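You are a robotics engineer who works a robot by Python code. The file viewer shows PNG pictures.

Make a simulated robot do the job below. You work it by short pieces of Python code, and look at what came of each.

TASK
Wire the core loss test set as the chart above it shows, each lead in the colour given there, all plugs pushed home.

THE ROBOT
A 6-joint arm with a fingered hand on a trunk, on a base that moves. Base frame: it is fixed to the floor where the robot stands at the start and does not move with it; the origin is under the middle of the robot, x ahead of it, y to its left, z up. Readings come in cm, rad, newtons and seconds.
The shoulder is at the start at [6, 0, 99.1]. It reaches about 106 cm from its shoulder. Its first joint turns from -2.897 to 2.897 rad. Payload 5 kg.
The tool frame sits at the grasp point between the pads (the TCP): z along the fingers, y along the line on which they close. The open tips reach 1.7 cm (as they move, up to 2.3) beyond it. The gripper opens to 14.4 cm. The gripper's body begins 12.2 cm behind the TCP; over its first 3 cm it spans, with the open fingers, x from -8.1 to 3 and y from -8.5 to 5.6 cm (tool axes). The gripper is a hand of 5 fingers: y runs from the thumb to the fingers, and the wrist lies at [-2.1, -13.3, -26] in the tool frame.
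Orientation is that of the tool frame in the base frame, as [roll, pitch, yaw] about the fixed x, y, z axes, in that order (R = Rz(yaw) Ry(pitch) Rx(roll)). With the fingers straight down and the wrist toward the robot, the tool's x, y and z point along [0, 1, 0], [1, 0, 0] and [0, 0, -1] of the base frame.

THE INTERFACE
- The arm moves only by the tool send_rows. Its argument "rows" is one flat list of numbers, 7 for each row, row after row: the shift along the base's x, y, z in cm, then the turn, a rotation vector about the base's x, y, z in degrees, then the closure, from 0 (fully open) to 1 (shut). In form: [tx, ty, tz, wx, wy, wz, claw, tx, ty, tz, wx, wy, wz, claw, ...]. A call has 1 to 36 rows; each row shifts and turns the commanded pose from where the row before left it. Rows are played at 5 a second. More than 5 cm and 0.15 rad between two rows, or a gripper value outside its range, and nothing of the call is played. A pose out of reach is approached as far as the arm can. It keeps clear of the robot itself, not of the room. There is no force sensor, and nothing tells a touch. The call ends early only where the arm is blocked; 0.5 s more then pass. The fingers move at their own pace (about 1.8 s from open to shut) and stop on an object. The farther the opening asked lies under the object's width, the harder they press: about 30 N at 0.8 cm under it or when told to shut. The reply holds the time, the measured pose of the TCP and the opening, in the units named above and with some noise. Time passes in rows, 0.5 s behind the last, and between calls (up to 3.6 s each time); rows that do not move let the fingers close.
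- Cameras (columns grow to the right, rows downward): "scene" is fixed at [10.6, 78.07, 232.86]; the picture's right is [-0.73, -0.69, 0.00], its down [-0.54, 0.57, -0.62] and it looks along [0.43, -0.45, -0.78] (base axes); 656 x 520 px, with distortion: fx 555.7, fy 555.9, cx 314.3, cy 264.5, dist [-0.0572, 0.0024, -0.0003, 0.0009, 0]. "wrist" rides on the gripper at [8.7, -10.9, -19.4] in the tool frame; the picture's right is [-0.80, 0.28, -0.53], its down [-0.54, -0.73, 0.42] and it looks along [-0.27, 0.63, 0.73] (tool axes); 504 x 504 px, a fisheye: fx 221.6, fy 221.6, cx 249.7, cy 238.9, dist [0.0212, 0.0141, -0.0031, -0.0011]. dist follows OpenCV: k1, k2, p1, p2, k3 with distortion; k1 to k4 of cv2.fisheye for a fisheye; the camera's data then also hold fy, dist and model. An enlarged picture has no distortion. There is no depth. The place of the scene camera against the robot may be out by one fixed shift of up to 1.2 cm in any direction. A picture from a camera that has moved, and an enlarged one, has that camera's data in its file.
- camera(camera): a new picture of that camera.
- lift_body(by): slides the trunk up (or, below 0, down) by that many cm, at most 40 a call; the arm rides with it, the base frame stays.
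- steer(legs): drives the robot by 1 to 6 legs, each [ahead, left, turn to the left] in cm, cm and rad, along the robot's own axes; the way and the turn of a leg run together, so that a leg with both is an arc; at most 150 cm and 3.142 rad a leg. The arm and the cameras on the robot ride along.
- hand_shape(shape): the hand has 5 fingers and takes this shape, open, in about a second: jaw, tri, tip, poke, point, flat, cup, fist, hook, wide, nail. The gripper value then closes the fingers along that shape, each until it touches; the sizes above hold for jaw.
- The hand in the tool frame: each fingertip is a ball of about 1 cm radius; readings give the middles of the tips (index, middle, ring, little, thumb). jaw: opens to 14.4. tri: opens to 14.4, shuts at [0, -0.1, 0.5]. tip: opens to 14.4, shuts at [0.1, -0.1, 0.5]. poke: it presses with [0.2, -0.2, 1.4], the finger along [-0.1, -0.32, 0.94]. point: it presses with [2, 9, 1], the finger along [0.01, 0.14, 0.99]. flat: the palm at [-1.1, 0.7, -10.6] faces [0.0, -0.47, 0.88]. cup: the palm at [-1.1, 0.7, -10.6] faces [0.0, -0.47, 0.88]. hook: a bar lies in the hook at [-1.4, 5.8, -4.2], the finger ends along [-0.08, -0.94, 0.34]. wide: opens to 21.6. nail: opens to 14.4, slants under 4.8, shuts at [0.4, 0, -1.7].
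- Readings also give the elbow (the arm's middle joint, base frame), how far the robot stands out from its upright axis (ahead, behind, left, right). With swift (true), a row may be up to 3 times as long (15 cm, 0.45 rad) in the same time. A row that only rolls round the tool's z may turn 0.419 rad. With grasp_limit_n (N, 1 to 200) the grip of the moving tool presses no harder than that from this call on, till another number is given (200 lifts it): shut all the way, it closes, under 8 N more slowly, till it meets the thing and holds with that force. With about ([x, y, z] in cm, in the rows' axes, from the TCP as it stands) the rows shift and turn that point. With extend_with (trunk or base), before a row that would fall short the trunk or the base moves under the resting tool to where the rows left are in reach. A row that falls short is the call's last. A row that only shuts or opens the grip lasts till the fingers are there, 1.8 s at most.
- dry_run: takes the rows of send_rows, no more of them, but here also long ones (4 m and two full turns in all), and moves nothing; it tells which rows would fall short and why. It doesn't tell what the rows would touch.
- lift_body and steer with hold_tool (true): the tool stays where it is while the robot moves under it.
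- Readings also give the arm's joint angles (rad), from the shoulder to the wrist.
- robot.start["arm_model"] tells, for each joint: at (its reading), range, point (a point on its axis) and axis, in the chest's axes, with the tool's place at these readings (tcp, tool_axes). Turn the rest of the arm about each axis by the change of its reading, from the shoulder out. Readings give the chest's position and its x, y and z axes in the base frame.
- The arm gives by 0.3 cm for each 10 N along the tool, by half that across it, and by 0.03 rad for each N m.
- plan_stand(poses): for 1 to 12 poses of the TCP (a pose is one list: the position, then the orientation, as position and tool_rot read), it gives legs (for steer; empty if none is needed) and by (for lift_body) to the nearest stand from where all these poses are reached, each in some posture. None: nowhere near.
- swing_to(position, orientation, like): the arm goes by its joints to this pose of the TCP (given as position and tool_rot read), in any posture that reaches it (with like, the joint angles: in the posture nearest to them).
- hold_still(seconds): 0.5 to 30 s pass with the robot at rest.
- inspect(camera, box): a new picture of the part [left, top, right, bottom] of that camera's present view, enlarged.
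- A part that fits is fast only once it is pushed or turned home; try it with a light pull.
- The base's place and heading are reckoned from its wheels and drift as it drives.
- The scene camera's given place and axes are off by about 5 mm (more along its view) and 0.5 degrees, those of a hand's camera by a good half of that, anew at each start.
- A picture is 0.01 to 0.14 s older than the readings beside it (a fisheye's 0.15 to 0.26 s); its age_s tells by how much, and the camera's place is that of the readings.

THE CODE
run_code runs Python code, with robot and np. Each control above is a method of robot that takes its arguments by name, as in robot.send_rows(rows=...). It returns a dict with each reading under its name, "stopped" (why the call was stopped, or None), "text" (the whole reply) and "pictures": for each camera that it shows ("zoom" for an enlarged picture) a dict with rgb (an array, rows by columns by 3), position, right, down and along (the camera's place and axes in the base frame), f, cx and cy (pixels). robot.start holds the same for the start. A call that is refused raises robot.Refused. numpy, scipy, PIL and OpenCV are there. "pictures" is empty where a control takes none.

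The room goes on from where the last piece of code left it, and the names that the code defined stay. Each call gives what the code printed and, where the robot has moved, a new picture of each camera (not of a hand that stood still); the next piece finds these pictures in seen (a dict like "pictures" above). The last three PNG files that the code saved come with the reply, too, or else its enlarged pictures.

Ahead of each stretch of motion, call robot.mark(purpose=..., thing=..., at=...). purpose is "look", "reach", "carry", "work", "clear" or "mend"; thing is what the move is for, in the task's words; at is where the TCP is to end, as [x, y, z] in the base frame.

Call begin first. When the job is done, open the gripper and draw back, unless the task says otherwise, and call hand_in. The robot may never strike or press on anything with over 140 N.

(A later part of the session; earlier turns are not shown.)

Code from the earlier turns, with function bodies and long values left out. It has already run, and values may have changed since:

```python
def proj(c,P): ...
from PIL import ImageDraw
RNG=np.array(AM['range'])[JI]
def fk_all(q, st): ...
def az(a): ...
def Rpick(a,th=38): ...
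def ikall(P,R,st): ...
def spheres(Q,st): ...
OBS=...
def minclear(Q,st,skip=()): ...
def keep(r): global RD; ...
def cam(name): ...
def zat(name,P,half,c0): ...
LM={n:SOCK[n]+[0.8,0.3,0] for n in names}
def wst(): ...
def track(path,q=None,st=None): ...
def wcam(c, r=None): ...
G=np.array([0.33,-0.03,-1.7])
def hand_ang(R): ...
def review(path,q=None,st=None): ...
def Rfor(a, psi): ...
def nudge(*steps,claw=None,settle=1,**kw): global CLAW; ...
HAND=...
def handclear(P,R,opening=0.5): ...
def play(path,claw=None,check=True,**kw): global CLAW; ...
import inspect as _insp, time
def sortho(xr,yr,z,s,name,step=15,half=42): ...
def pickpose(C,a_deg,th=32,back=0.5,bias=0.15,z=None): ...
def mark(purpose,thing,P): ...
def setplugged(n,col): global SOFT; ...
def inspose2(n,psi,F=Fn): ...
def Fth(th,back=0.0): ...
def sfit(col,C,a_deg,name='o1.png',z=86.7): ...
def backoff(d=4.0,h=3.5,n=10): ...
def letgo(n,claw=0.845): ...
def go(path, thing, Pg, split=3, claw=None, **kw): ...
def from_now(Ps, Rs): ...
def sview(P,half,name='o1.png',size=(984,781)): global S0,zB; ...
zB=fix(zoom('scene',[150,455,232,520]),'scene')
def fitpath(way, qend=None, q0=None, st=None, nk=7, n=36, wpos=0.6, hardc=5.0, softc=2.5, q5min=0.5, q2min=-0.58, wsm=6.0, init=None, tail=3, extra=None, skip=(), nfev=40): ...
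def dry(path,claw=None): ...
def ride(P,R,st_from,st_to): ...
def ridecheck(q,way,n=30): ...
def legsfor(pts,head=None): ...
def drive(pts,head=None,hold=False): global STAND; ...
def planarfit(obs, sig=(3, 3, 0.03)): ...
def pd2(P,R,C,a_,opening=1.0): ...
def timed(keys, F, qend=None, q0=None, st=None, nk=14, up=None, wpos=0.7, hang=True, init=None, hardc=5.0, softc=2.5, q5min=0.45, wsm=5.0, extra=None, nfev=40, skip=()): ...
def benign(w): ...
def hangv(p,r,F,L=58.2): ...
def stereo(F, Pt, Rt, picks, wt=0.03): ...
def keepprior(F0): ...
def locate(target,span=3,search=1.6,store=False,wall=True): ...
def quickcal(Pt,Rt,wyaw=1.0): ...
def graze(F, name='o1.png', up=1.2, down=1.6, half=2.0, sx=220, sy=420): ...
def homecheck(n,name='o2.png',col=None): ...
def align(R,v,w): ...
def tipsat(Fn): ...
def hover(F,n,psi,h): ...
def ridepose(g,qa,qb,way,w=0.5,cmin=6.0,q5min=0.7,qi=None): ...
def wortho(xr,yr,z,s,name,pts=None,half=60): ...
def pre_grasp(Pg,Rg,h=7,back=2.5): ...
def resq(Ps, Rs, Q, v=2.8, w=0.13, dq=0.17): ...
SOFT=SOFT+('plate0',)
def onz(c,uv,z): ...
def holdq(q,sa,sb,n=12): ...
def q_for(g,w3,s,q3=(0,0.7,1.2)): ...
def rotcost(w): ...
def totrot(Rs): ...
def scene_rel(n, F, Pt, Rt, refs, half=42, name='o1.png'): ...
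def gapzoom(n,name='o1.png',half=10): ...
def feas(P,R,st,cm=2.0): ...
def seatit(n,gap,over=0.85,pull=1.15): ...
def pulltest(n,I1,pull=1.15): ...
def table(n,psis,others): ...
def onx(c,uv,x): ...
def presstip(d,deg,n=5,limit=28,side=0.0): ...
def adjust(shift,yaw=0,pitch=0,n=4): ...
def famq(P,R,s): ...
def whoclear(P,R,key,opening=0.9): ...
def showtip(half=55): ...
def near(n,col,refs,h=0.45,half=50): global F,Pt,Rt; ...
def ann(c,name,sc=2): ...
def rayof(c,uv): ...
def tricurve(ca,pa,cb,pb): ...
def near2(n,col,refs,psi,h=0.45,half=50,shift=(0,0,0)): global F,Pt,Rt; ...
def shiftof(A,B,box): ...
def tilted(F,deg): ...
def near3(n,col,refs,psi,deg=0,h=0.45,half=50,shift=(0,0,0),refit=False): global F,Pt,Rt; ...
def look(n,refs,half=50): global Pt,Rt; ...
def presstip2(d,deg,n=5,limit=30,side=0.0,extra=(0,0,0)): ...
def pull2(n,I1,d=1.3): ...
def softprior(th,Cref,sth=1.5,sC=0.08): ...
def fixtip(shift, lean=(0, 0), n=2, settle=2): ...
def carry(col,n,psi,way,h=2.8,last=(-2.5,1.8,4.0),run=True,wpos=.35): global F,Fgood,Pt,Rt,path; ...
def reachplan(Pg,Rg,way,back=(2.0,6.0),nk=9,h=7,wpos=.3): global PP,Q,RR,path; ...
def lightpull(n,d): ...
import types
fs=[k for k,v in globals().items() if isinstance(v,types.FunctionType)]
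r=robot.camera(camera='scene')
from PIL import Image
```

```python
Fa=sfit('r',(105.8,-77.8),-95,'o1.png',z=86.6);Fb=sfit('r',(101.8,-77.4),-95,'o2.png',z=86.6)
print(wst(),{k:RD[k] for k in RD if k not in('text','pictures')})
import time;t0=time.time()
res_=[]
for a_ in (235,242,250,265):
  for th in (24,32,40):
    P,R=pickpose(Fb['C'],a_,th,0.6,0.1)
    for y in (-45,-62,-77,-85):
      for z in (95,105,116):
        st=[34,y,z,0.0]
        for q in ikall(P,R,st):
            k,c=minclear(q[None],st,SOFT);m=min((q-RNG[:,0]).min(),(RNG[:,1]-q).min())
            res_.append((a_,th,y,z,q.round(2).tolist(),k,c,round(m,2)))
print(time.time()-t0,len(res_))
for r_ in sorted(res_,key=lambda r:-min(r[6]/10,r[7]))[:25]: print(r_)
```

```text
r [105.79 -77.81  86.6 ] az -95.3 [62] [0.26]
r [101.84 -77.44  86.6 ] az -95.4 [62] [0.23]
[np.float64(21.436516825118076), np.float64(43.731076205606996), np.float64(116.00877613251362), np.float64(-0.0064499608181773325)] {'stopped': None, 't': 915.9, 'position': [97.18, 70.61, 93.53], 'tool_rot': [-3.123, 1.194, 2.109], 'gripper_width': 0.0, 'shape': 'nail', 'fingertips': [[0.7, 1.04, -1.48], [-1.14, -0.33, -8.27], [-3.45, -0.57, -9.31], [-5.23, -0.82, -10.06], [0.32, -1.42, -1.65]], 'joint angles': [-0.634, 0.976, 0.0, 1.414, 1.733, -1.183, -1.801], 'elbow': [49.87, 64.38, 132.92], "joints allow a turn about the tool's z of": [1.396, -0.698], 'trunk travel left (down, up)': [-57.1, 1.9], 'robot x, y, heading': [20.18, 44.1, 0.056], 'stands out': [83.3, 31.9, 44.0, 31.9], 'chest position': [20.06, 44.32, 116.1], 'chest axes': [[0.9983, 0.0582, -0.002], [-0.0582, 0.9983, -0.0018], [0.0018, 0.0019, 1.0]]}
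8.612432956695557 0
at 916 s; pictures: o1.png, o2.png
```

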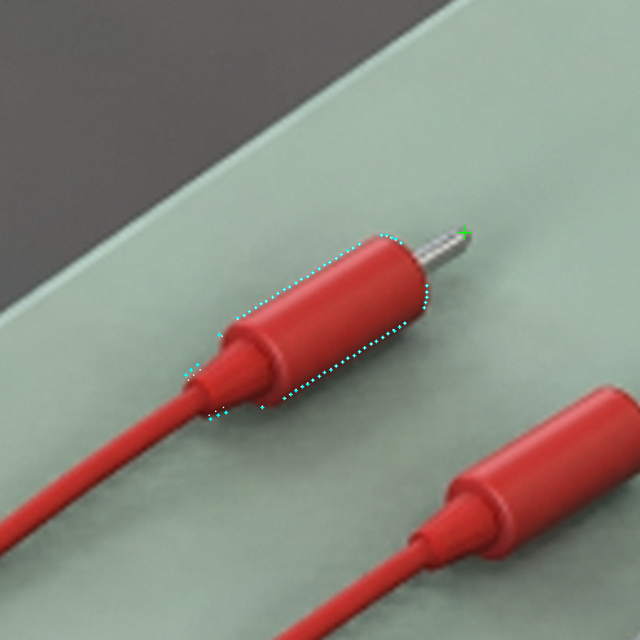

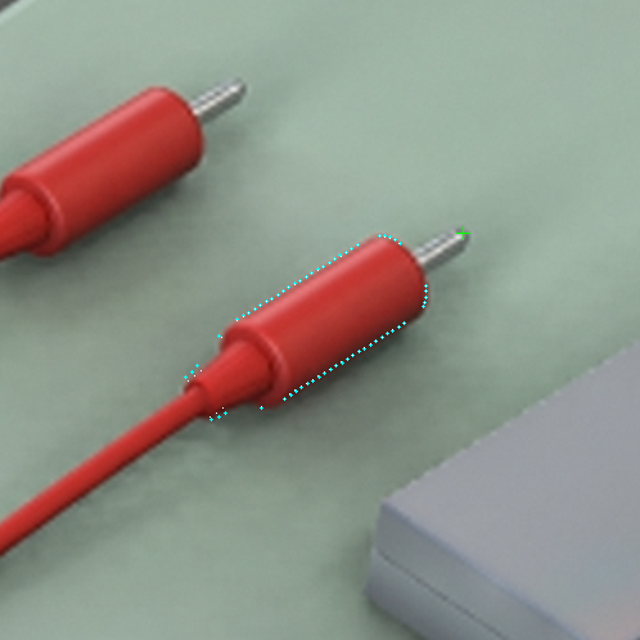

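```python
sR=[33,-61.5,116,0.0]
for a_ in (84.6,70):
  for th in (0,10,20):
    P,R=pickpose(Fb['C'],a_,th,0.0,0.1);o,_=handclear(P,R,1.0)
    print('rev',a_,th,famq(P,R,sR),{k:round(float(v),1) for k,v in o.items() if v<3})
print()
for C_ in ((90,-62),(92,-60),(89,-66),(93,-58),(94,-64)):
  for a_ in (190,205,220,235,245):
    P,R=pickpose(np.array([*C_,86.6]),a_,30,0.6,0.1);o,_=handclear(P,R,1.0)
    P2,R2=pickpose(np.array([*C_,86.6]),a_-180,8,0.0,0.1);o2,_=handclear(P2,R2,1.0)
    print(C_,a_,famq(P,R,sR),{k:round(float(v),1) for k,v in o.items() if v<2.5 and k not in('bench','top')},'| rev',famq(P2,R2,sR),{k:round(float(v),1) for k,v in o2.items() if v<2.5 and k not in('bench','top')})
for psi in (200,215,230,237,245):
    P,R=inspose2('CP2',psi,Fth(25,.15));o,pl=handclear(P,R,0.3)
    print('CP2',psi,famq(P,R,sR),{k:round(float(v),1) for k,v in o.items() if v<2.5},{k:round(float(v),1) for k,v in pl.items() if v<2.5 and k!='CP2'})
```

```text
rev 84.6 0 [([-1.65, -0.17, 1.54], 0.71, 12.8)] {'bench': 0.4, 'bar2': -1.6, 'top': 2.4}
rev 84.6 10 [([-1.66, -0.38, 1.7], 0.76, 12.0)] {'bench': 0.4, 'bar2': -1.6, 'top': 2.5}
rev 84.6 20 [([-1.62, -0.59, 1.82], 0.81, 10.5)] {'bench': 0.4, 'bar2': -1.6, 'top': 2.5}
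rev 70 0 [([1.38, -0.06, -1.29], 0.68, 12.2)] {'bench': 0.4, 'bar2': -1.6, 'top': 2.4}
rev 70 10 [([-1.28, -0.17, 1.47], 0.68, 11.6)] {'bench': 0.4, 'bar2': -1.6, 'top': 2.5}
rev 70 20 [([-1.29, -0.38, 1.62], 0.69, 9.9)] {'bench': 0.4, 'bar2': -1.6, 'top': 2.5}

(90, -62) 190 [([-2.03, -2.0, 1.94], 0.83, 9.6)] {} | rev [([2.32, -0.9, -0.31], 0.46, 2.7)] {'bar3': 0.7, 'plate0': 2.0}
(90, -62) 205 [([-2.06, -2.16, 1.9], 0.71, 10.6)] {'bar3': 2.0} | rev [([2.01, -0.73, -0.38], 0.35, 2.2)] {'bar3': -0.6, 'plate': 2.2, 'plate0': 2.0}
(90, -62) 220 [([-2.13, -2.25, 1.81], 0.61, 10.9)] {'bar3': 1.1} | rev [([1.63, -0.56, -0.37], 0.27, 2.9)] {'bar3': -1.6, 'plate0': 2.2}
(90, -62) 235 [([-2.26, -2.27, 1.66], 0.6, 10.6)] {'bar3': 0.2} | rev [([1.12, -0.41, -0.25], 0.22, 3.8)] {'bar3': -1.6}
(90, -62) 245 [([-2.38, -2.23, 1.52], 0.48, 10.3)] {'bar3': -0.3} | rev [([0.66, -0.33, -0.04], 0.21, 4.4)] {'bar3': -1.6}
(92, -60) 190 [([-1.98, -2.05, 2.01], 0.81, 12.2)] {} | rev [([2.38, -0.94, -0.34], 0.48, 5.2)] {'bar3': 1.7}
(92, -60) 205 [([-1.98, -2.24, 2.0], 0.62, 13.4)] {} | rev [([2.09, -0.76, -0.42], 0.43, 4.7)] {'bar3': 1.5}
(92, -60) 220 [([-2.02, -2.38, 1.93], 0.48, 13.7)] {} | rev [([1.73, -0.57, -0.44], 0.34, 5.3)] {'bar3': 0.2}
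(92, -60) 235 [([-2.15, -2.41, 1.78], 0.46, 13.4)] {'bar3': 1.9} | rev [([1.26, -0.41, -0.35], 0.28, 6.0)] {'bar3': -0.6}
(92, -60) 245 [([-2.28, -2.36, 1.63], 0.5, 13.1)] {'bar3': 1.3} | rev [([0.82, -0.32, -0.17], 0.27, 6.4)] {'bar3': -1.0}
(89, -66) 190 [([-2.06, -2.02, 1.9], 0.81, 7.6)] {'bar2': 0.7} | rev [([2.23, -0.85, -0.32], 0.4, 0.3)] {'bar3': -0.2, 'plate': 0.3, 'plate0': 1.7}
(89, -66) 205 [([-2.1, -2.15, 1.85], 0.71, 7.8)] {'bar2': 0.8, 'bar3': 1.6} | rev [([1.89, -0.67, -0.36], 0.3, 0.5)] {'bar2': 2.2, 'bar3': -0.7, 'plate': 0.5, 'plate0': 2.0}
(89, -66) 220 [([-2.19, -2.22, 1.74], 0.64, 7.5)] {'bar2': 1.8, 'bar3': 0.7} | rev [([1.47, -0.51, -0.33], 0.22, 1.1)] {'bar2': 2.0, 'bar3': 0.2, 'plate': 1.1, 'plate0': 2.0}
(89, -66) 235 [([-2.34, -2.21, 1.57], 0.52, 7.1)] {'bar3': 0.6} | rev [([0.9, -0.38, -0.14], 0.19, 2.4)] {'bar2': 2.4, 'bar3': 1.4, 'plate': 2.4, 'plate0': 1.3}
(89, -66) 245 [([-2.46, -2.16, 1.43], 0.4, 6.5)] {'bar3': -0.1, 'plate0': 2.0} | rev [([0.4, -0.32, 0.11], 0.18, 3.4)] {'bar2': 2.4, 'bar3': 2.3, 'plate0': 0.4}
(93, -58) 190 [([-1.95, -2.07, 2.06], 0.8, 14.0)] {} | rev [([2.43, -0.98, -0.34], 0.43, 7.3)] {'bar3': 1.3}
(93, -58) 205 [([-1.93, -2.29, 2.07], 0.57, 15.2)] {} | rev [([2.15, -0.78, -0.43], 0.47, 6.7)] {'bar3': 2.2}
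(93, -58) 220 [([-1.94, -2.46, 2.03], 0.4, 15.8)] {} | rev [([1.81, -0.6, -0.47], 0.38, 7.1)] {'bar3': 1.8}
(93, -58) 235 [([-2.05, -2.51, 1.89], 0.35, 15.6)] {} | rev [([1.37, -0.42, -0.42], 0.32, 7.8)] {'bar3': 0.5}
(93, -58) 245 [([-2.18, -2.46, 1.72], 0.4, 15.3)] {} | rev [([0.96, -0.32, -0.26], 0.3, 8.0)] {'bar3': -0.1}
(94, -64) 190 [([-1.9, -2.22, 2.12], 0.64, 13.0)] {'bar2': 2.0} | rev [([2.33, -0.9, -0.4], 0.53, 4.3)] {}
(94, -64) 205 [([-1.86, -2.46, 2.15], 0.4, 13.2)] {} | rev [([2.04, -0.71, -0.48], 0.46, 5.1)] {}
(94, -64) 220 [([-1.86, -2.63, 2.1], 0.23, 12.9)] {} | rev [([1.67, -0.52, -0.5], 0.38, 5.7)] {'bar2': 2.4, 'bar3': 2.3}
(94, -64) 235 [([-2.04, -2.59, 1.88], 0.27, 12.2)] {} | rev [([1.16, -0.35, -0.37], 0.34, 6.5)] {'bar2': 2.3, 'bar3': 1.6}
(94, -64) 245 [([-2.23, -2.49, 1.66], 0.38, 11.5)] {} | rev [([0.65, -0.26, -0.11], 0.33, 7.3)] {'bar2': 2.0, 'bar3': 1.7}
CP2 200 [([-0.39, -0.88, -0.74], 0.7, -0.4)] {'boxes': 0.9, 'pCP1': 1.4, 'pCS1': -1.3, 'pCS2': -0.1} {'CP1': 1.6, 'CS1': -1.2, 'CS2': 0.3}
CP2 215 [([-0.83, -1.02, -0.46], 0.81, 5.2)] {'boxes': 0.9, 'pCP1': 1.9, 'pCS1': -0.7, 'pCS2': -1.4} {'CP1': 2.1, 'CS1': -0.5, 'CS2': -1.0}
CP2 230 [([-1.14, -1.22, -0.22], 1.0, 7.0)] {'boxes': 0.9, 'coil': 1.4, 'pCP1': 2.3, 'pCS1': 0.2, 'pCS2': -0.9} {'CS1': 0.4, 'CS2': -0.5}
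CP2 237 [([-1.24, -1.34, -0.11], 1.12, 7.3)] {'boxes': 0.9, 'coil': 0.9, 'pCS1': 0.3, 'pCS2': -0.3} {'CS1': 0.8, 'CS2': 0.4}
CP2 245 [([-1.32, -1.49, 0.02], 1.04, 7.8)] {'boxes': 0.9, 'coil': 0.4, 'pCS1': -0.2, 'pCS2': -0.3} {'CS1': 0.6, 'CS2': 0.6}
at 916 s; pictures: none, as the robot has not moved
```

```python
def nb(o,lim=2.5): return {k:round(float(v),1) for k,v in o.items() if v<lim and k not in('bench','top')}
for a_ in (55,60,65,70,85,100,110):
  for th in (15,25,32):
    P,R=pickpose(Fa['C'],a_,th,0.0,0.15);o,_=handclear(P-[0,0,.3],R,0.9)
    print('ma',a_,th,famq(P,R,sR),nb(o),pd2(P-[0,0,.3],R,Fb['C'],-95.4,0.9))
print()
for C_ in ((94,-62),(95,-60),(94,-65),(93,-66),(95,-54),(93,-52),(96,-58)):
  for a_ in (230,240,248):
    P,R=pickpose(np.array([*C_,86.6]),a_,30,0.6,0.1);o,_=handclear(P,R,1.0)
    P2,R2=pickpose(np.array([*C_,86.6]),a_-180,25,0.0,0.1);o2,_=handclear(P2,R2,1.0)
    print(C_,a_,famq(P,R,sR),nb(o),'| rev',famq(P2,R2,sR),nb(o2))
```

```text
ma 55 15 [([-0.23, -0.06, 0.66], 0.75, 12.8)] {'bar2': 1.7} body -0.61(7) cone -0.39 pin 1.91
ma 55 25 [([-0.82, -0.28, 1.41], 0.72, 9.8)] {'bar2': 1.3} body -0.71(7) cone -0.47 pin 1.86
ma 55 32 [([-0.84, -0.44, 1.53], 0.71, 7.7)] {'bar2': 1.1} body -0.77(7) cone -0.52 pin 1.71
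ma 60 15 [([-1.13, -0.1, 1.5], 0.77, 12.2)] {'bar2': 1.5} body -0.75(7) cone -0.42 pin 1.63
ma 60 25 [([-1.07, -0.33, 1.6], 0.76, 9.8)] {'bar2': 1.2} body -0.82(7) cone -0.49 pin 1.58
ma 60 32 [([-1.03, -0.48, 1.67], 0.76, 7.9)] {'bar2': 1.0} body -0.88(7) cone -0.54 pin 1.55
ma 65 15 [([-1.42, -0.18, 1.74], 0.79, 12.2)] {'bar2': 1.3} body -0.76(7) cone -0.35 pin 1.36
ma 65 25 [([-1.26, -0.39, 1.74], 0.79, 10.0)] {'bar2': 1.1} body -0.83(7) cone -0.38 pin 1.27
ma 65 32 [([-1.2, -0.54, 1.78], 0.8, 8.1)] {'bar2': 0.9} body -0.88(7) cone -0.40 pin 1.22
ma 70 15 [([-1.56, -0.26, 1.84], 0.82, 12.3)] {'bar2': 1.2} body -0.76(7) cone -0.15 pin 1.03
ma 70 25 [([-1.41, -0.46, 1.84], 0.83, 10.2)] {'bar2': 1.1} body -0.82(7) cone -0.15 pin 0.95
ma 70 32 [([-1.33, -0.61, 1.88], 0.85, 8.4)] {'bar2': 0.9} body -0.88(7) cone -0.15 pin 0.88
ma 85 15 [([-1.78, -0.5, 1.94], 0.93, 13.2)] {'bar2': 1.2} body -0.75(7) cone 0.69 pin 0.11
ma 85 25 [([-1.68, -0.7, 2.01], 0.99, 11.6)] {'bar2': 1.2} body -0.82(7) cone 0.71 pin 0.01
ma 85 32 [([-1.61, -0.84, 2.07], 0.93, 10.2)] {'bar2': 1.1} body -0.88(7) cone 0.73 pin -0.07
ma 100 15 [([-1.9, -0.75, 1.97], 0.97, 14.7)] {'bar2': 1.5} body -0.74(7) cone 1.43 pin -0.34
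ma 100 25 [([-1.82, -0.96, 2.1], 0.9, 13.9)] {'bar2': 1.5} body -0.78(7) cone 1.45 pin -0.41
ma 100 32 [([-1.77, -1.11, 2.2], 0.8, 13.1)] {'bar2': 1.6} body -0.81(7) cone 1.45 pin -0.46
ma 110 15 [([-1.94, -0.92, 1.98], 0.92, 16.2)] {'bar2': 1.9} body -0.29(7) cone 1.85 pin -0.35
ma 110 25 [([-1.88, -1.15, 2.15], 0.85, 16.0)] {'bar2': 2.0} body -0.28(12) cone 1.87 pin -0.45
ma 110 32 [([-1.82, -1.3, 2.28], 0.72, 15.7)] {'bar2': 2.0} body -0.28(12) cone 1.88 pin -0.54

(94, -62) 230 [([-1.94, -2.63, 2.0], 0.23, 13.7)] {} | rev [([0.37, -0.5, 0.67], 0.23, 3.2)] {'bar3': 1.5}
(94, -62) 240 [([-2.1, -2.56, 1.81], 0.3, 13.2)] {} | rev [([-0.07, -0.48, 0.87], 0.25, 4.4)] {'bar3': 1.1}
(94, -62) 248 [([-2.25, -2.47, 1.64], 0.39, 12.8)] {} | rev [([-0.41, -0.49, 1.05], 0.28, 4.4)] {'bar2': 2.2, 'bar3': 0.9}
(95, -60) 230 [] {} | rev [([0.47, -0.49, 0.61], 0.26, 4.5)] {'bar3': 2.3}
(95, -60) 240 [([-1.9, -2.77, 2.02], 0.09, 15.3)] {} | rev [([0.02, -0.46, 0.83], 0.27, 5.4)] {'bar3': 2.0}
(95, -60) 248 [([-2.11, -2.62, 1.78], 0.24, 14.9)] {} | rev [([-0.34, -0.47, 1.02], 0.3, 5.3)] {'bar3': 1.8}
(94, -65) 230 [([-1.97, -2.63, 1.96], 0.23, 11.9)] {} | rev [([0.24, -0.49, 0.73], 0.24, 3.3)] {'bar2': 0.2, 'bar3': 2.0}
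(94, -65) 240 [([-2.15, -2.54, 1.76], 0.32, 11.3)] {} | rev [([-0.21, -0.48, 0.94], 0.26, 4.0)] {'bar2': 0.2, 'bar3': 2.2}
(94, -65) 248 [([-2.3, -2.44, 1.58], 0.42, 10.5)] {} | rev [([-0.54, -0.5, 1.12], 0.3, 4.2)] {'bar2': -0.2}
(93, -66) 230 [([-2.08, -2.51, 1.84], 0.36, 10.5)] {} | rev [([0.19, -0.5, 0.76], 0.21, 2.4)] {'bar2': 0.0, 'bar3': 1.9, 'plate': 2.4}
(93, -66) 240 [([-2.23, -2.44, 1.67], 0.43, 9.9)] {} | rev [([-0.24, -0.5, 0.96], 0.24, 3.5)] {'bar2': -0.7, 'bar3': 2.4, 'plate0': 2.3}
(93, -66) 248 [([-2.37, -2.35, 1.51], 0.49, 9.1)] {'bar3': 2.4} | rev [([-0.57, -0.52, 1.13], 0.28, 4.0)] {'bar2': -0.6, 'plate0': 1.8}
(95, -54) 230 [] {} | rev [([0.74, -0.51, 0.49], 0.28, 8.2)] {}
(95, -54) 240 [] {} | rev [([0.3, -0.47, 0.68], 0.28, 8.2)] {}
(95, -54) 248 [] {} | rev [([-0.07, -0.45, 0.87], 0.29, 8.6)] {}
(93, -52) 230 [([-1.88, -2.58, 2.09], 0.29, 19.8)] {} | rev [([0.81, -0.54, 0.49], 0.23, 8.9)] {'bar3': 1.0}
(93, -52) 240 [([-1.96, -2.6, 1.98], 0.26, 19.0)] {} | rev [([0.39, -0.5, 0.66], 0.22, 8.5)] {'bar3': 2.0}
(93, -52) 248 [([-2.07, -2.56, 1.84], 0.3, 17.7)] {} | rev [([0.04, -0.49, 0.82], 0.24, 8.5)] {}
(96, -58) 230 [] {} | rev [([0.57, -0.48, 0.55], 0.29, 6.2)] {}
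(96, -58) 240 [] {} | rev [([0.11, -0.45, 0.77], 0.3, 6.8)] {}
(96, -58) 248 [] {} | rev [([-0.27, -0.45, 0.98], 0.33, 6.6)] {}
at 916 s; pictures: none, as the robot has not moved
```

```python
for a_ in (55,60,65):
  for bk in (0.5,0.8):
    Cp=Fa['C']-bk*az(-95.3)
    P,R=pickpose(Cp,a_,28,0.0,0.0);o,_=handclear(P-[0,0,.3],R,0.9)
    print('ma',a_,bk,famq(P,R,sR),nb(o),pd2(P-[0,0,.3],R,Fb['C'],-95.4,0.9),'| own',pd2(P-[0,0,.3],R,Fa['C'],-95.3,0.9))
Cp=Fa['C']-0.7*az(-95.3);Pg,Rg=pickpose(Cp,60,28,0,0)
for zz in (108,114,120):
    Pr=Pg.copy();Pr[2]=zz
    qs=[q for q in ikall(Pr,Rg,sR) if q[4]<0 and q[2]>.4];q=qs[0]
    s0=np.array(wst());print(zz,q.round(2),ridecheck(q,[s0,np.array([21,-35,116,0.]),np.array(sR)]),fk_all(q,s0)[0].round(1))
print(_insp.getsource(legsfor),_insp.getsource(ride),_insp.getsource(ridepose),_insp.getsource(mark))
```

```text
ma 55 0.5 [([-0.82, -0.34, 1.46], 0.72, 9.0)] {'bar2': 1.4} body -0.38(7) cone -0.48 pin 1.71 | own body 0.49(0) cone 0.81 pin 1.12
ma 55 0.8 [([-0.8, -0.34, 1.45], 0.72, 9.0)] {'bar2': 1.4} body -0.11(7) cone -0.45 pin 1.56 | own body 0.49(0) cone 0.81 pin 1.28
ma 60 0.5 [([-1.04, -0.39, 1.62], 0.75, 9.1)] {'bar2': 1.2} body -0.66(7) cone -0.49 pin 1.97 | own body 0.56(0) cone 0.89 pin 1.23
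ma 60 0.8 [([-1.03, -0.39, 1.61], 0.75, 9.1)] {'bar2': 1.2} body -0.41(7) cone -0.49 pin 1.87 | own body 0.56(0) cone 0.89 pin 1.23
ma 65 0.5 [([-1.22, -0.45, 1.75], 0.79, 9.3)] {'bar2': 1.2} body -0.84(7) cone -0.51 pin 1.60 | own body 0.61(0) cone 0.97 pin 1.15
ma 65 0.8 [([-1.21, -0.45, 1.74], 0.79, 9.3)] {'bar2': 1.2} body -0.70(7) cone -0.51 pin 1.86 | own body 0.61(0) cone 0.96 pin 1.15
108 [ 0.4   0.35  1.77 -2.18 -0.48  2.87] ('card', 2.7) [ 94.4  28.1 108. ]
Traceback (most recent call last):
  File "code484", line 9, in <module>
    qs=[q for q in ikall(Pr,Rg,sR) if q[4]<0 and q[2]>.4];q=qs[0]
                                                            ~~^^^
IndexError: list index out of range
at 916 s; pictures: none, as the robot has not moved
```

```python
Cp=Fa['C']-0.6*az(-95.3);Pg,Rg=pickpose(Cp,58,33,0,0);Pp=pre_grasp(Pg,Rg,7,0)
print(famq(Pg,Rg,sR),famq(Pp,Rg,sR))
s0=np.array(wst())
for zz in (114,118,122):
    q,e=q_for(np.array([103,-76,zz]),[-1.25,-0.6,1.75],sR);p,r,*_=fk_all(q,s0)
    print(zz,q.round(2),round(e,2),ridecheck(q,[s0,np.array([21,-35,116,0.]),np.array(sR)]),(p+r@G).round(1),np.round(hand_ang(r)))
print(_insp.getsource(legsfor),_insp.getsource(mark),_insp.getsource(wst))
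```

```text
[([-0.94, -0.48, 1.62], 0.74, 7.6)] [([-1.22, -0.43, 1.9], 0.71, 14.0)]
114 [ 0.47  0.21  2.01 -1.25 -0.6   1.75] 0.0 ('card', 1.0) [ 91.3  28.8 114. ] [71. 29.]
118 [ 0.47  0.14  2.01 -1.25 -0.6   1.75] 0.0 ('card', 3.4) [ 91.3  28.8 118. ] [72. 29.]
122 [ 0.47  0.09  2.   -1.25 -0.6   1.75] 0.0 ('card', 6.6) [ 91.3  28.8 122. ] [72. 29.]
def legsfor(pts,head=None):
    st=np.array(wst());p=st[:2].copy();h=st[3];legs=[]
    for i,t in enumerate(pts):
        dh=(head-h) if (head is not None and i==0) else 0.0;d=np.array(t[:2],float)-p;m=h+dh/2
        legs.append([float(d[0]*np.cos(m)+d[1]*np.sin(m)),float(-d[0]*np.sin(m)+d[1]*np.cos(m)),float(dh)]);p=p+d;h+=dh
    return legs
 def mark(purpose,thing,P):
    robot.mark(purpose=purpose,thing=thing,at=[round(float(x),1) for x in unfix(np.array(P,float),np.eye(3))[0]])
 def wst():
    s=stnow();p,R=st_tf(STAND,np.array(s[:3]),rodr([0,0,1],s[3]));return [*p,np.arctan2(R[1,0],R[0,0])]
at 916 s; pictures: none, as the robot has not moved
```

```python
nudge([0,0,-.5],claw=1.0,settle=0)
qride,e=q_for(np.array([103,-76,122]),[-1.2,-0.6,1.75],sR)
st=wst();pre=backoff(2,6);Q1,ok=track(list(zip(*pre)),None,st);q1=Q1[-1];g1=pre[0][-1]+pre[1][-1]@G
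Ps,Rs,Q=fitpath([g1+[-2,0,7],np.array([92,50,117.])],qride,q0=q1,nk=9,q5min=.55,wpos=.3,extra=rotcost(12))
PP=list(pre[0])+Ps[1:];RR=list(pre[1])+Rs[1:]
path=resq(*from_now(PP,RR),Q,v=3.0,dq=.19);print(len(path));ok=review(path) and dry(path,0.845);print(ok)
for p,r in path[::3]: print(np.round(p+r@G,1),np.round(hand_ang(r)),np.round(r[:,2],2))
print(Q[::10].round(2))
```

```text
t 916.3 stop None pos [97.19, 70.62, 93.52] rot [-3.128, 1.199, 2.105] w 0.0 tips [0.7, 1.04, -1.48] [0.32, -1.42, -1.65] q [-0.63  0.98  1.41  1.73 -1.19 -1.8 ] st [ 19.9   44.37 116.15   0.06]
cost 22.3 pos err 0.2
27
ok True 27 / 27 qend [ 0.47  0.08  2.01 -1.2  -0.6   1.75] min|q5| 0.54 maxstep [0.07 0.1  0.1  0.16 0.07 0.18] lim 0.32 {'boxes': 1.2, 'bench': 7.2, 'pG-': 2.7, 'pG+': -0.2}
True
[99.2 66.8 94.4] [116. -69.] [ 0.41 -0.84 -0.36]
[ 98.1  68.6 101.3] [117. -65.] [ 0.44 -0.8  -0.41]
[ 96.1  67.7 107.7] [120. -53.] [ 0.55 -0.58 -0.59]
[ 94.1  61.3 112.7] [116. -40.] [ 0.62 -0.35 -0.7 ]
[ 92.6  53.5 115.8] [107. -25.] [ 0.65 -0.17 -0.74]
[ 91.7  46.6 117.9] [96. -8.] [ 0.65 -0.04 -0.76]
[ 91.3  40.6 119.4] [86.  9.] [ 0.64  0.08 -0.77]
[ 91.2  35.1 120.7] [77. 23.] [ 0.61  0.19 -0.77]
[ 91.2  30.  121.8] [70. 31.] [ 0.56  0.29 -0.78]
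[[-0.66  0.88  1.43  1.81 -1.2  -1.9 ]
 [-0.64  0.69  1.62  1.65 -1.06 -1.67]
 [-0.59  0.5   1.81  1.45 -0.92 -1.42]
 [-0.49  0.33  1.99  1.18 -0.79 -1.11]
 [-0.34  0.18  2.13  0.84 -0.68 -0.74]
 [-0.16  0.07  2.22  0.44 -0.59 -0.3 ]
 [ 0.03  0.02  2.25  0.02 -0.55  0.19]
 [ 0.2   0.01  2.21 -0.42 -0.54  0.72]
 [ 0.36  0.04  2.13 -0.84 -0.56  1.26]]
at 916 s; pictures: scene, wrist
```

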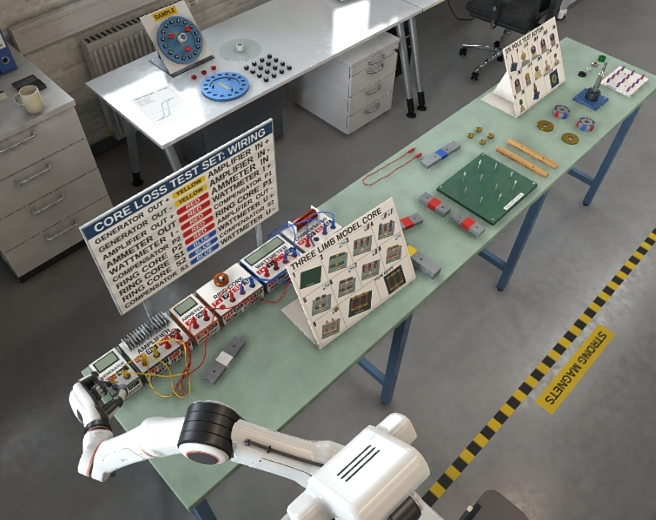

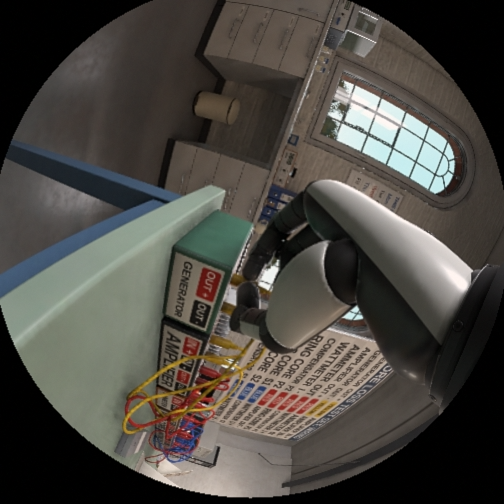

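```python
letgo('G+')
path=resq(*from_now(PP,RR),Q,v=3.0,dq=.19)
go(path,'red lead',Pg,claw=0.845)
sview([95,52,92],45,'o1.png')
```

```text
t 918.1 stop None pos [96.99, 70.54, 93.44] rot [-3.116, 1.197, 2.115] w 2.37 tips [0.33, 2.19, -1.63] [0.29, -2.38, -1.78] q [-0.63  0.98  1.41  1.73 -1.19 -1.8 ] st [ 19.9   44.36 116.14   0.06]
t 924.7 stop None pos [91.67, 34.29, 120.53] rot [2.607, -0.446, 1.522] w 2.36 tips [0.33, 2.19, -1.63] [0.29, -2.38, -1.78] q [ 0.47  0.08  2.01 -1.2  -0.59  1.74] st [ 19.85  44.08 116.13   0.06]
  err [ 0.14  0.04 -0.18] [-1. -1.  1.] rows 28
at 925 s; pictures: scene, wrist, o1.png
```

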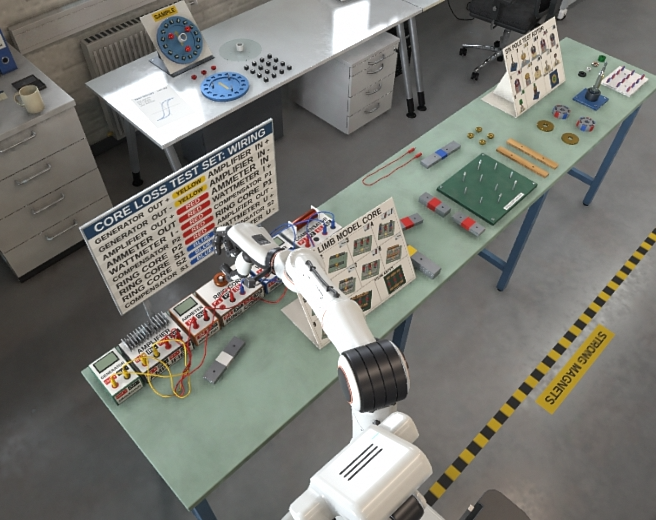

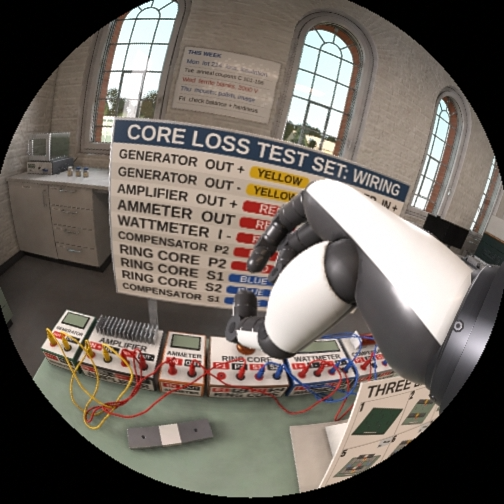

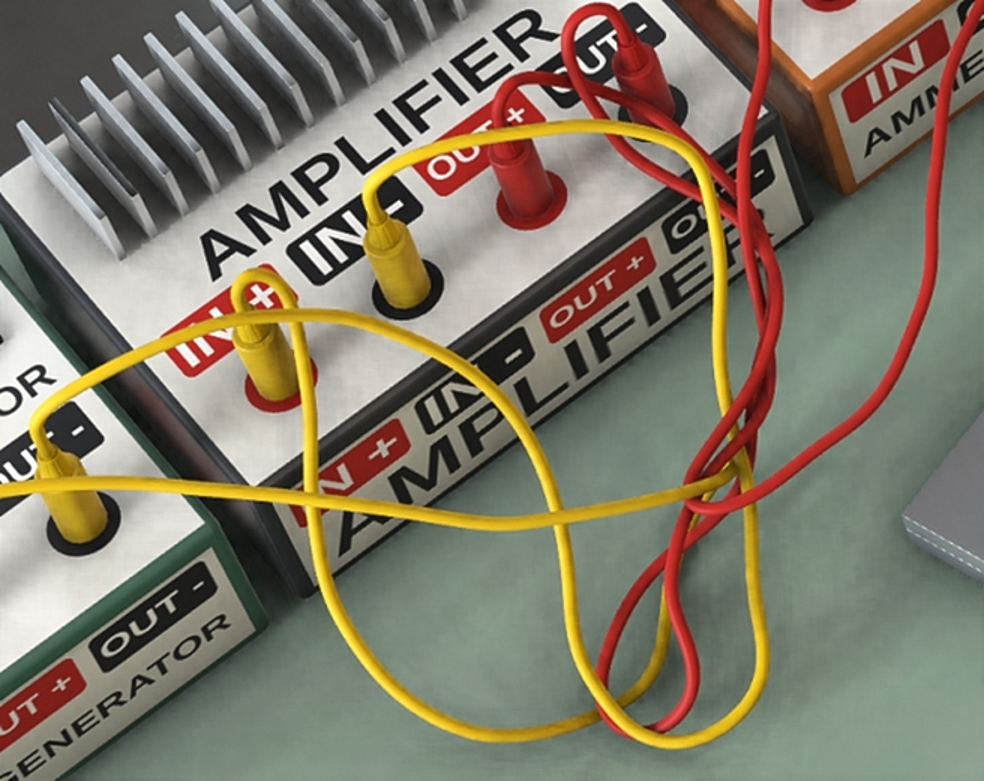

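```python
def homegrid(ns,name,cols=4,S=330):
    T=[]
    for n in ns:
        homecheck(n);I=Image.open('o1.png').convert('RGB');T.append((n,I.copy()))
    w,h=T[0][1].size;print(w,h);hh=int(S*h/w);G_=Image.new('RGB',(cols*S,hh*int(np.ceil(len(T)/cols))))
    for i,(n,I) in enumerate(T):
        I=I.resize((S,hh),Image.LANCZOS);ImageDraw.Draw(I).text((4,4),n,fill='magenta');G_.paste(I,((i%cols)*S,(i//cols)*hh))
    G_.save(name)
```

```text
at 925 s; pictures: none, as the robot has not moved
```

```python
def homegrid(ns,name,cols=3,S=420):
    G_=Image.new('RGB',(cols*S,S*int(np.ceil(len(ns)/cols))))
    for i,n in enumerate(ns):
        I=homecheck(n,None).crop((130,130,670,670)).resize((S,S),Image.LANCZOS);ImageDraw.Draw(I).text((4,4),n,fill='magenta');G_.paste(I,((i%cols)*S,(i//cols)*S))
    G_.save(name)
homegrid(['G+','G-','AI+','AI-','AO+','AO-'],'o1.png')
homegrid(['MI','MO','RP1','RP2','RS1','RS2'],'o2.png')
sview([98,27,93],30,'o3.png')
```

```text
at 925 s; pictures: o1.png, o2.png, o3.png
```

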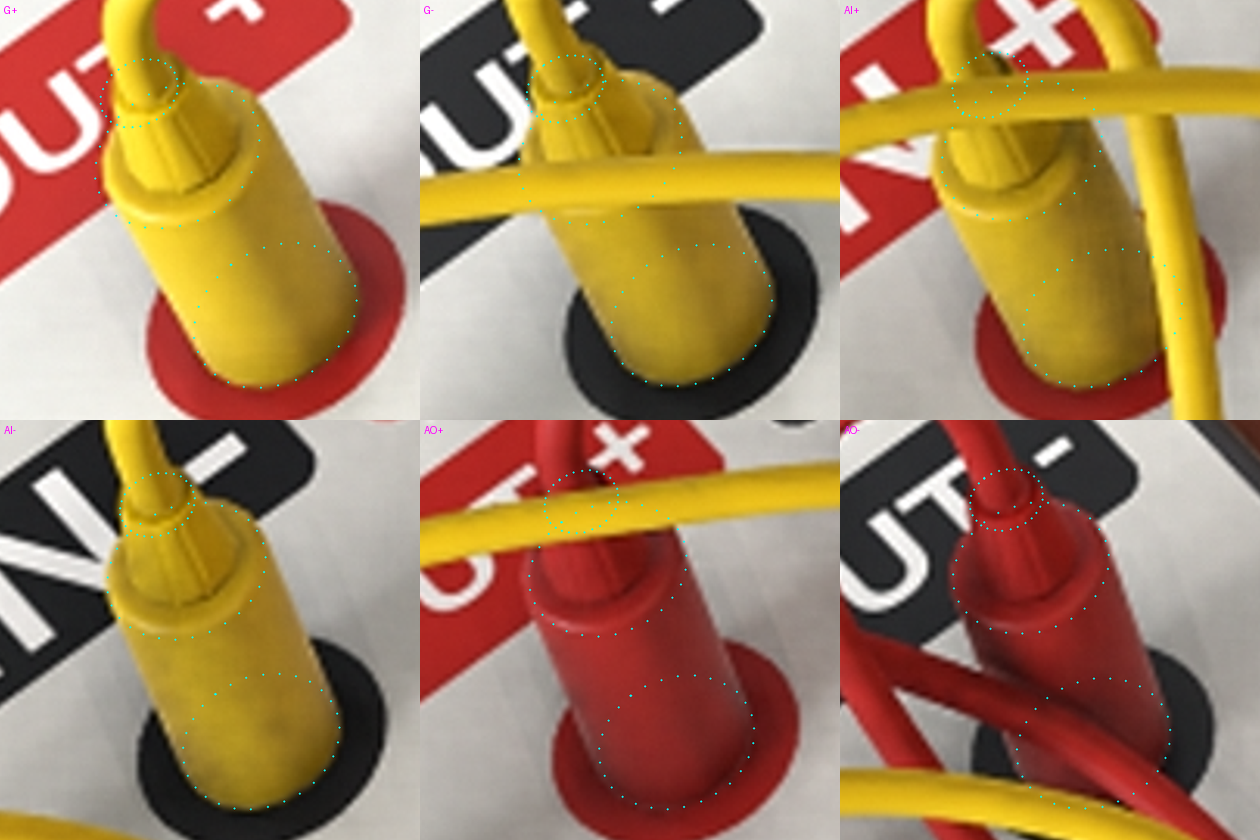

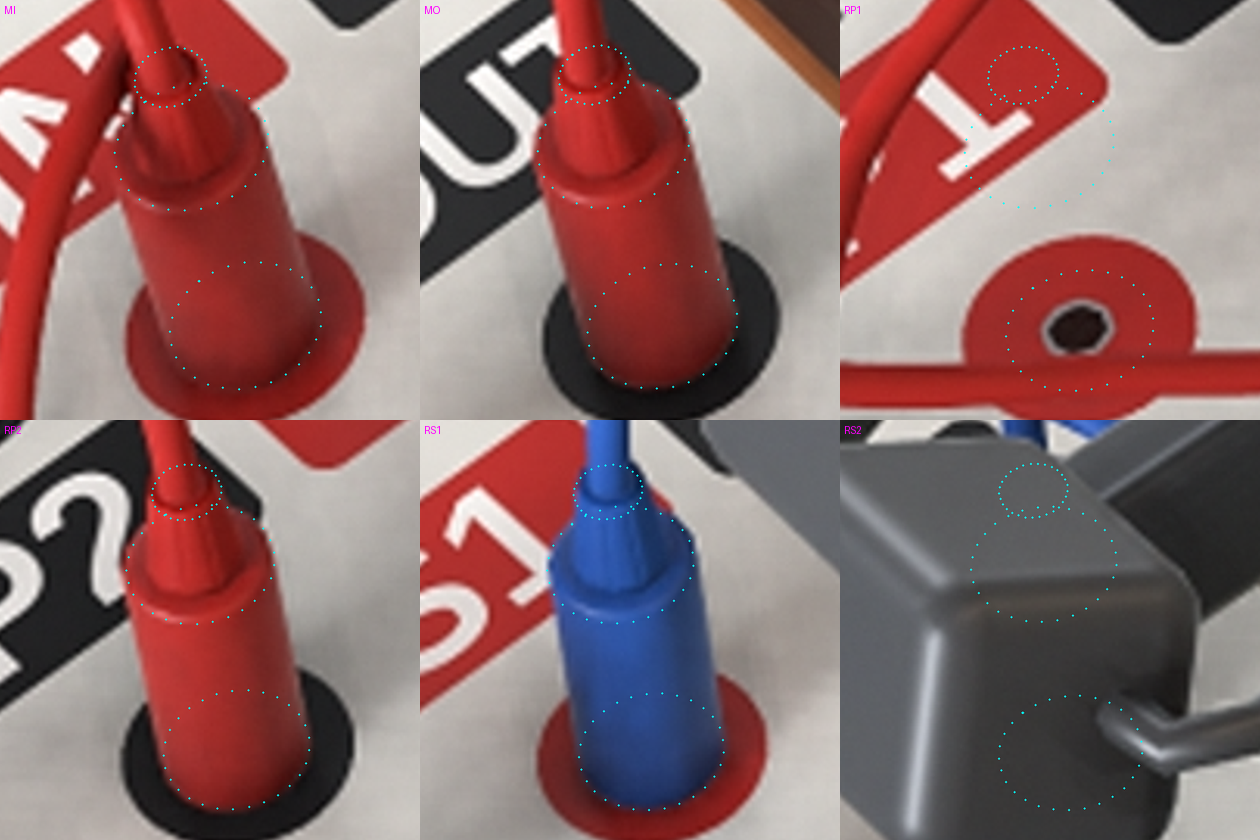

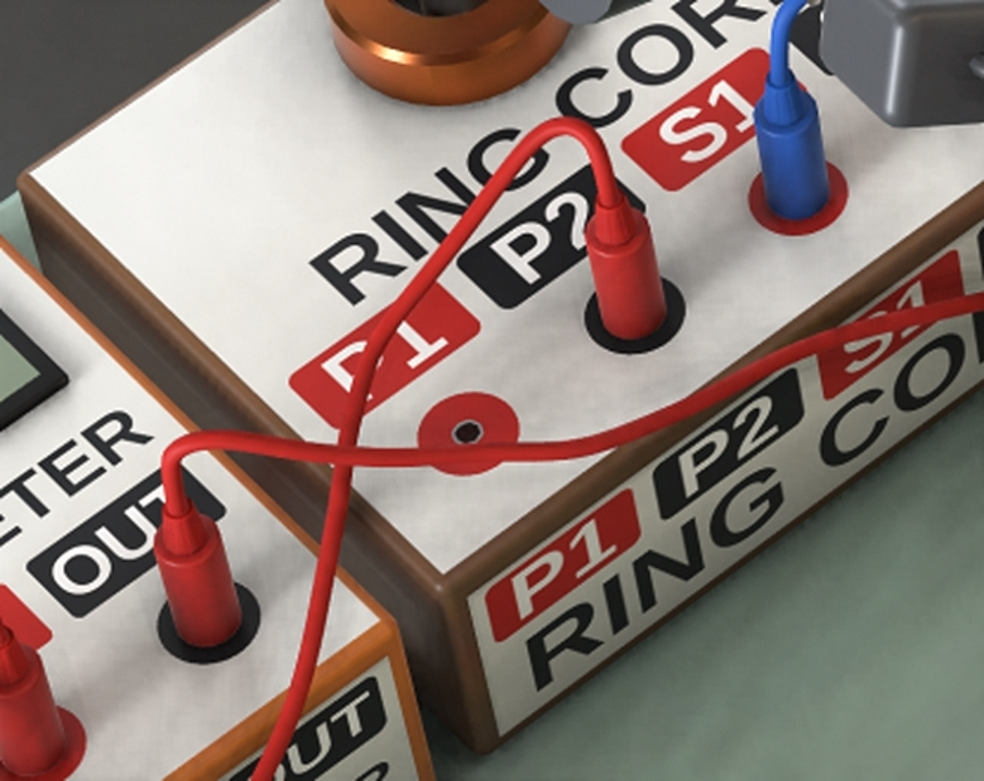

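```python
Wf=wcam(cam('wrist'));zA=wcam(zat('wrist',np.array([98,27,93.]),30,Wf));Image.fromarray(zA['rgb']).resize((900,900),Image.BICUBIC).save('o1.png');print(zA['rgb'].shape,zA['position'],proj(zA,LM['RP1'])*900/zA['rgb'].shape[0])
keepRP1=(zA,zB)
```

```text
(504, 504, 3) [ 73.89  34.12 134.2 ] [428.18 411.1 ]
at 925 s; pictures: o1.png
```

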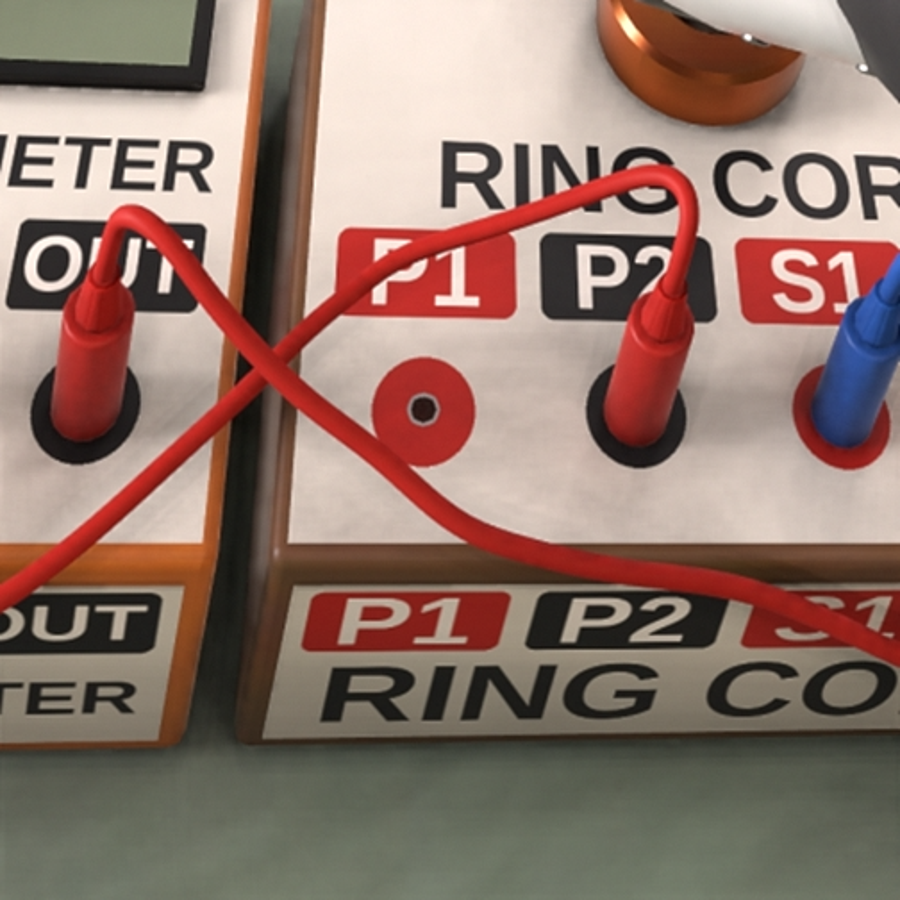

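```python
k1=504/900;k2=1/1.5
cMO=tricurve(zA,np.array([(105,280),(125,213),(175,255),(240,335),(300,395),(380,458),(470,528),(560,558),(700,580),(800,612)])*k1,zB,np.array([(175,510),(172,465),(195,442),(260,443),(340,455),(450,460),(560,448),(640,422),(740,378),(850,332),(984,302)])*k2)
cRP2=tricurve(zA,np.array([(675,290),(688,210),(660,175),(590,192),(500,222),(400,260),(330,312),(250,385),(130,485),(10,595)])*k1,zB,np.array([(612,210),(600,155),(560,126),(510,170),(450,245),(390,320),(358,390),(342,480),(325,590),(295,700),(262,780)])*k2)
print(cMO.round(2));print(cRP2.round(2));print(LM['RP1'])
mark('reach','red lead',Pg)
drive([(21,-35),(33,-61.5)],head=0.0)
```

```text
[[  0.01  94.39  33.88 102.  ]
 [  0.08  97.54  33.66  98.69]
 [  0.01 100.94  32.57  92.44]
 [  0.01  96.59  31.58  97.09]
 [  0.01  96.14  30.49  96.25]
 [  0.01  95.76  29.03  95.12]
 [  0.01  94.48  27.61  95.45]
 [  0.01  94.25  26.05  94.95]
 [  0.01  95.1   23.11  92.5 ]
 [  0.    94.49  21.42  92.58]]
[[  0.    98.    23.86  95.85]
 [  0.01 110.34  18.91  79.56]
 [  0.    97.47  24.95  99.77]
 [  0.    99.1   25.52  96.93]
 [  0.    99.38  26.95  95.69]
 [  0.01  99.03  28.7   95.2 ]
 [  0.    98.53  29.86  94.55]
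 [  0.02  97.29  31.19  94.59]
 [  0.01  95.33  33.05  95.38]
 [  0.    94.96  34.7   93.18]]
[98.26 27.75 92.03]
legs [[0.05, -78.505, 0.007], [12.0, -26.5, 0.0]]
t 930.5 stop None pos [110.92, -64.96, 120.69] rot [2.604, -0.45, 1.546] w 2.36 tips [0.33, 2.19, -1.63] [0.29, -2.38, -1.78] q [ 0.47  0.08  2.02 -1.18 -0.6   1.74] st [ 38.88 -56.85 116.14   0.08]
stand 14 [ 33.68 -58.44 116.04   0.02]
at 930 s; pictures: scene, wrist
```

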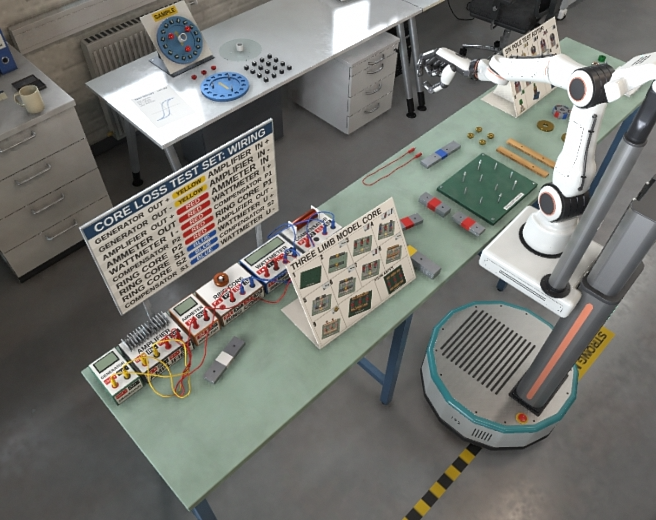

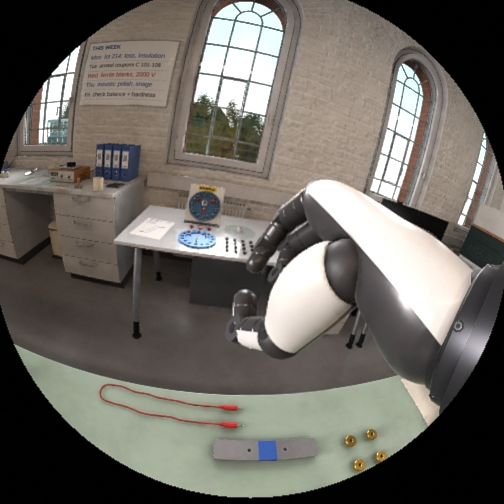

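```python
Wf=wcam(cam('wrist'));zA=wcam(zat('wrist',np.array([101,-80,87.]),60,Wf));Image.fromarray(zA['rgb']).resize((1008,1008),Image.BICUBIC).save('o1.png')
print([ (proj(zA,X)*2).round() for X in (Fa['C'],Fb['C'])])
sview([99,-81,87],42,'o2.png')
zA2=wcam(zat('wrist',np.array([106,-54,86.2]),42,Wf));Image.fromarray(zA2['rgb']).resize((1008,1008),Image.BICUBIC).save('o3.png')
```

```text
[array([146., 530.]), array([146., 588.])]
at 930 s; pictures: o1.png, o2.png, o3.png
```

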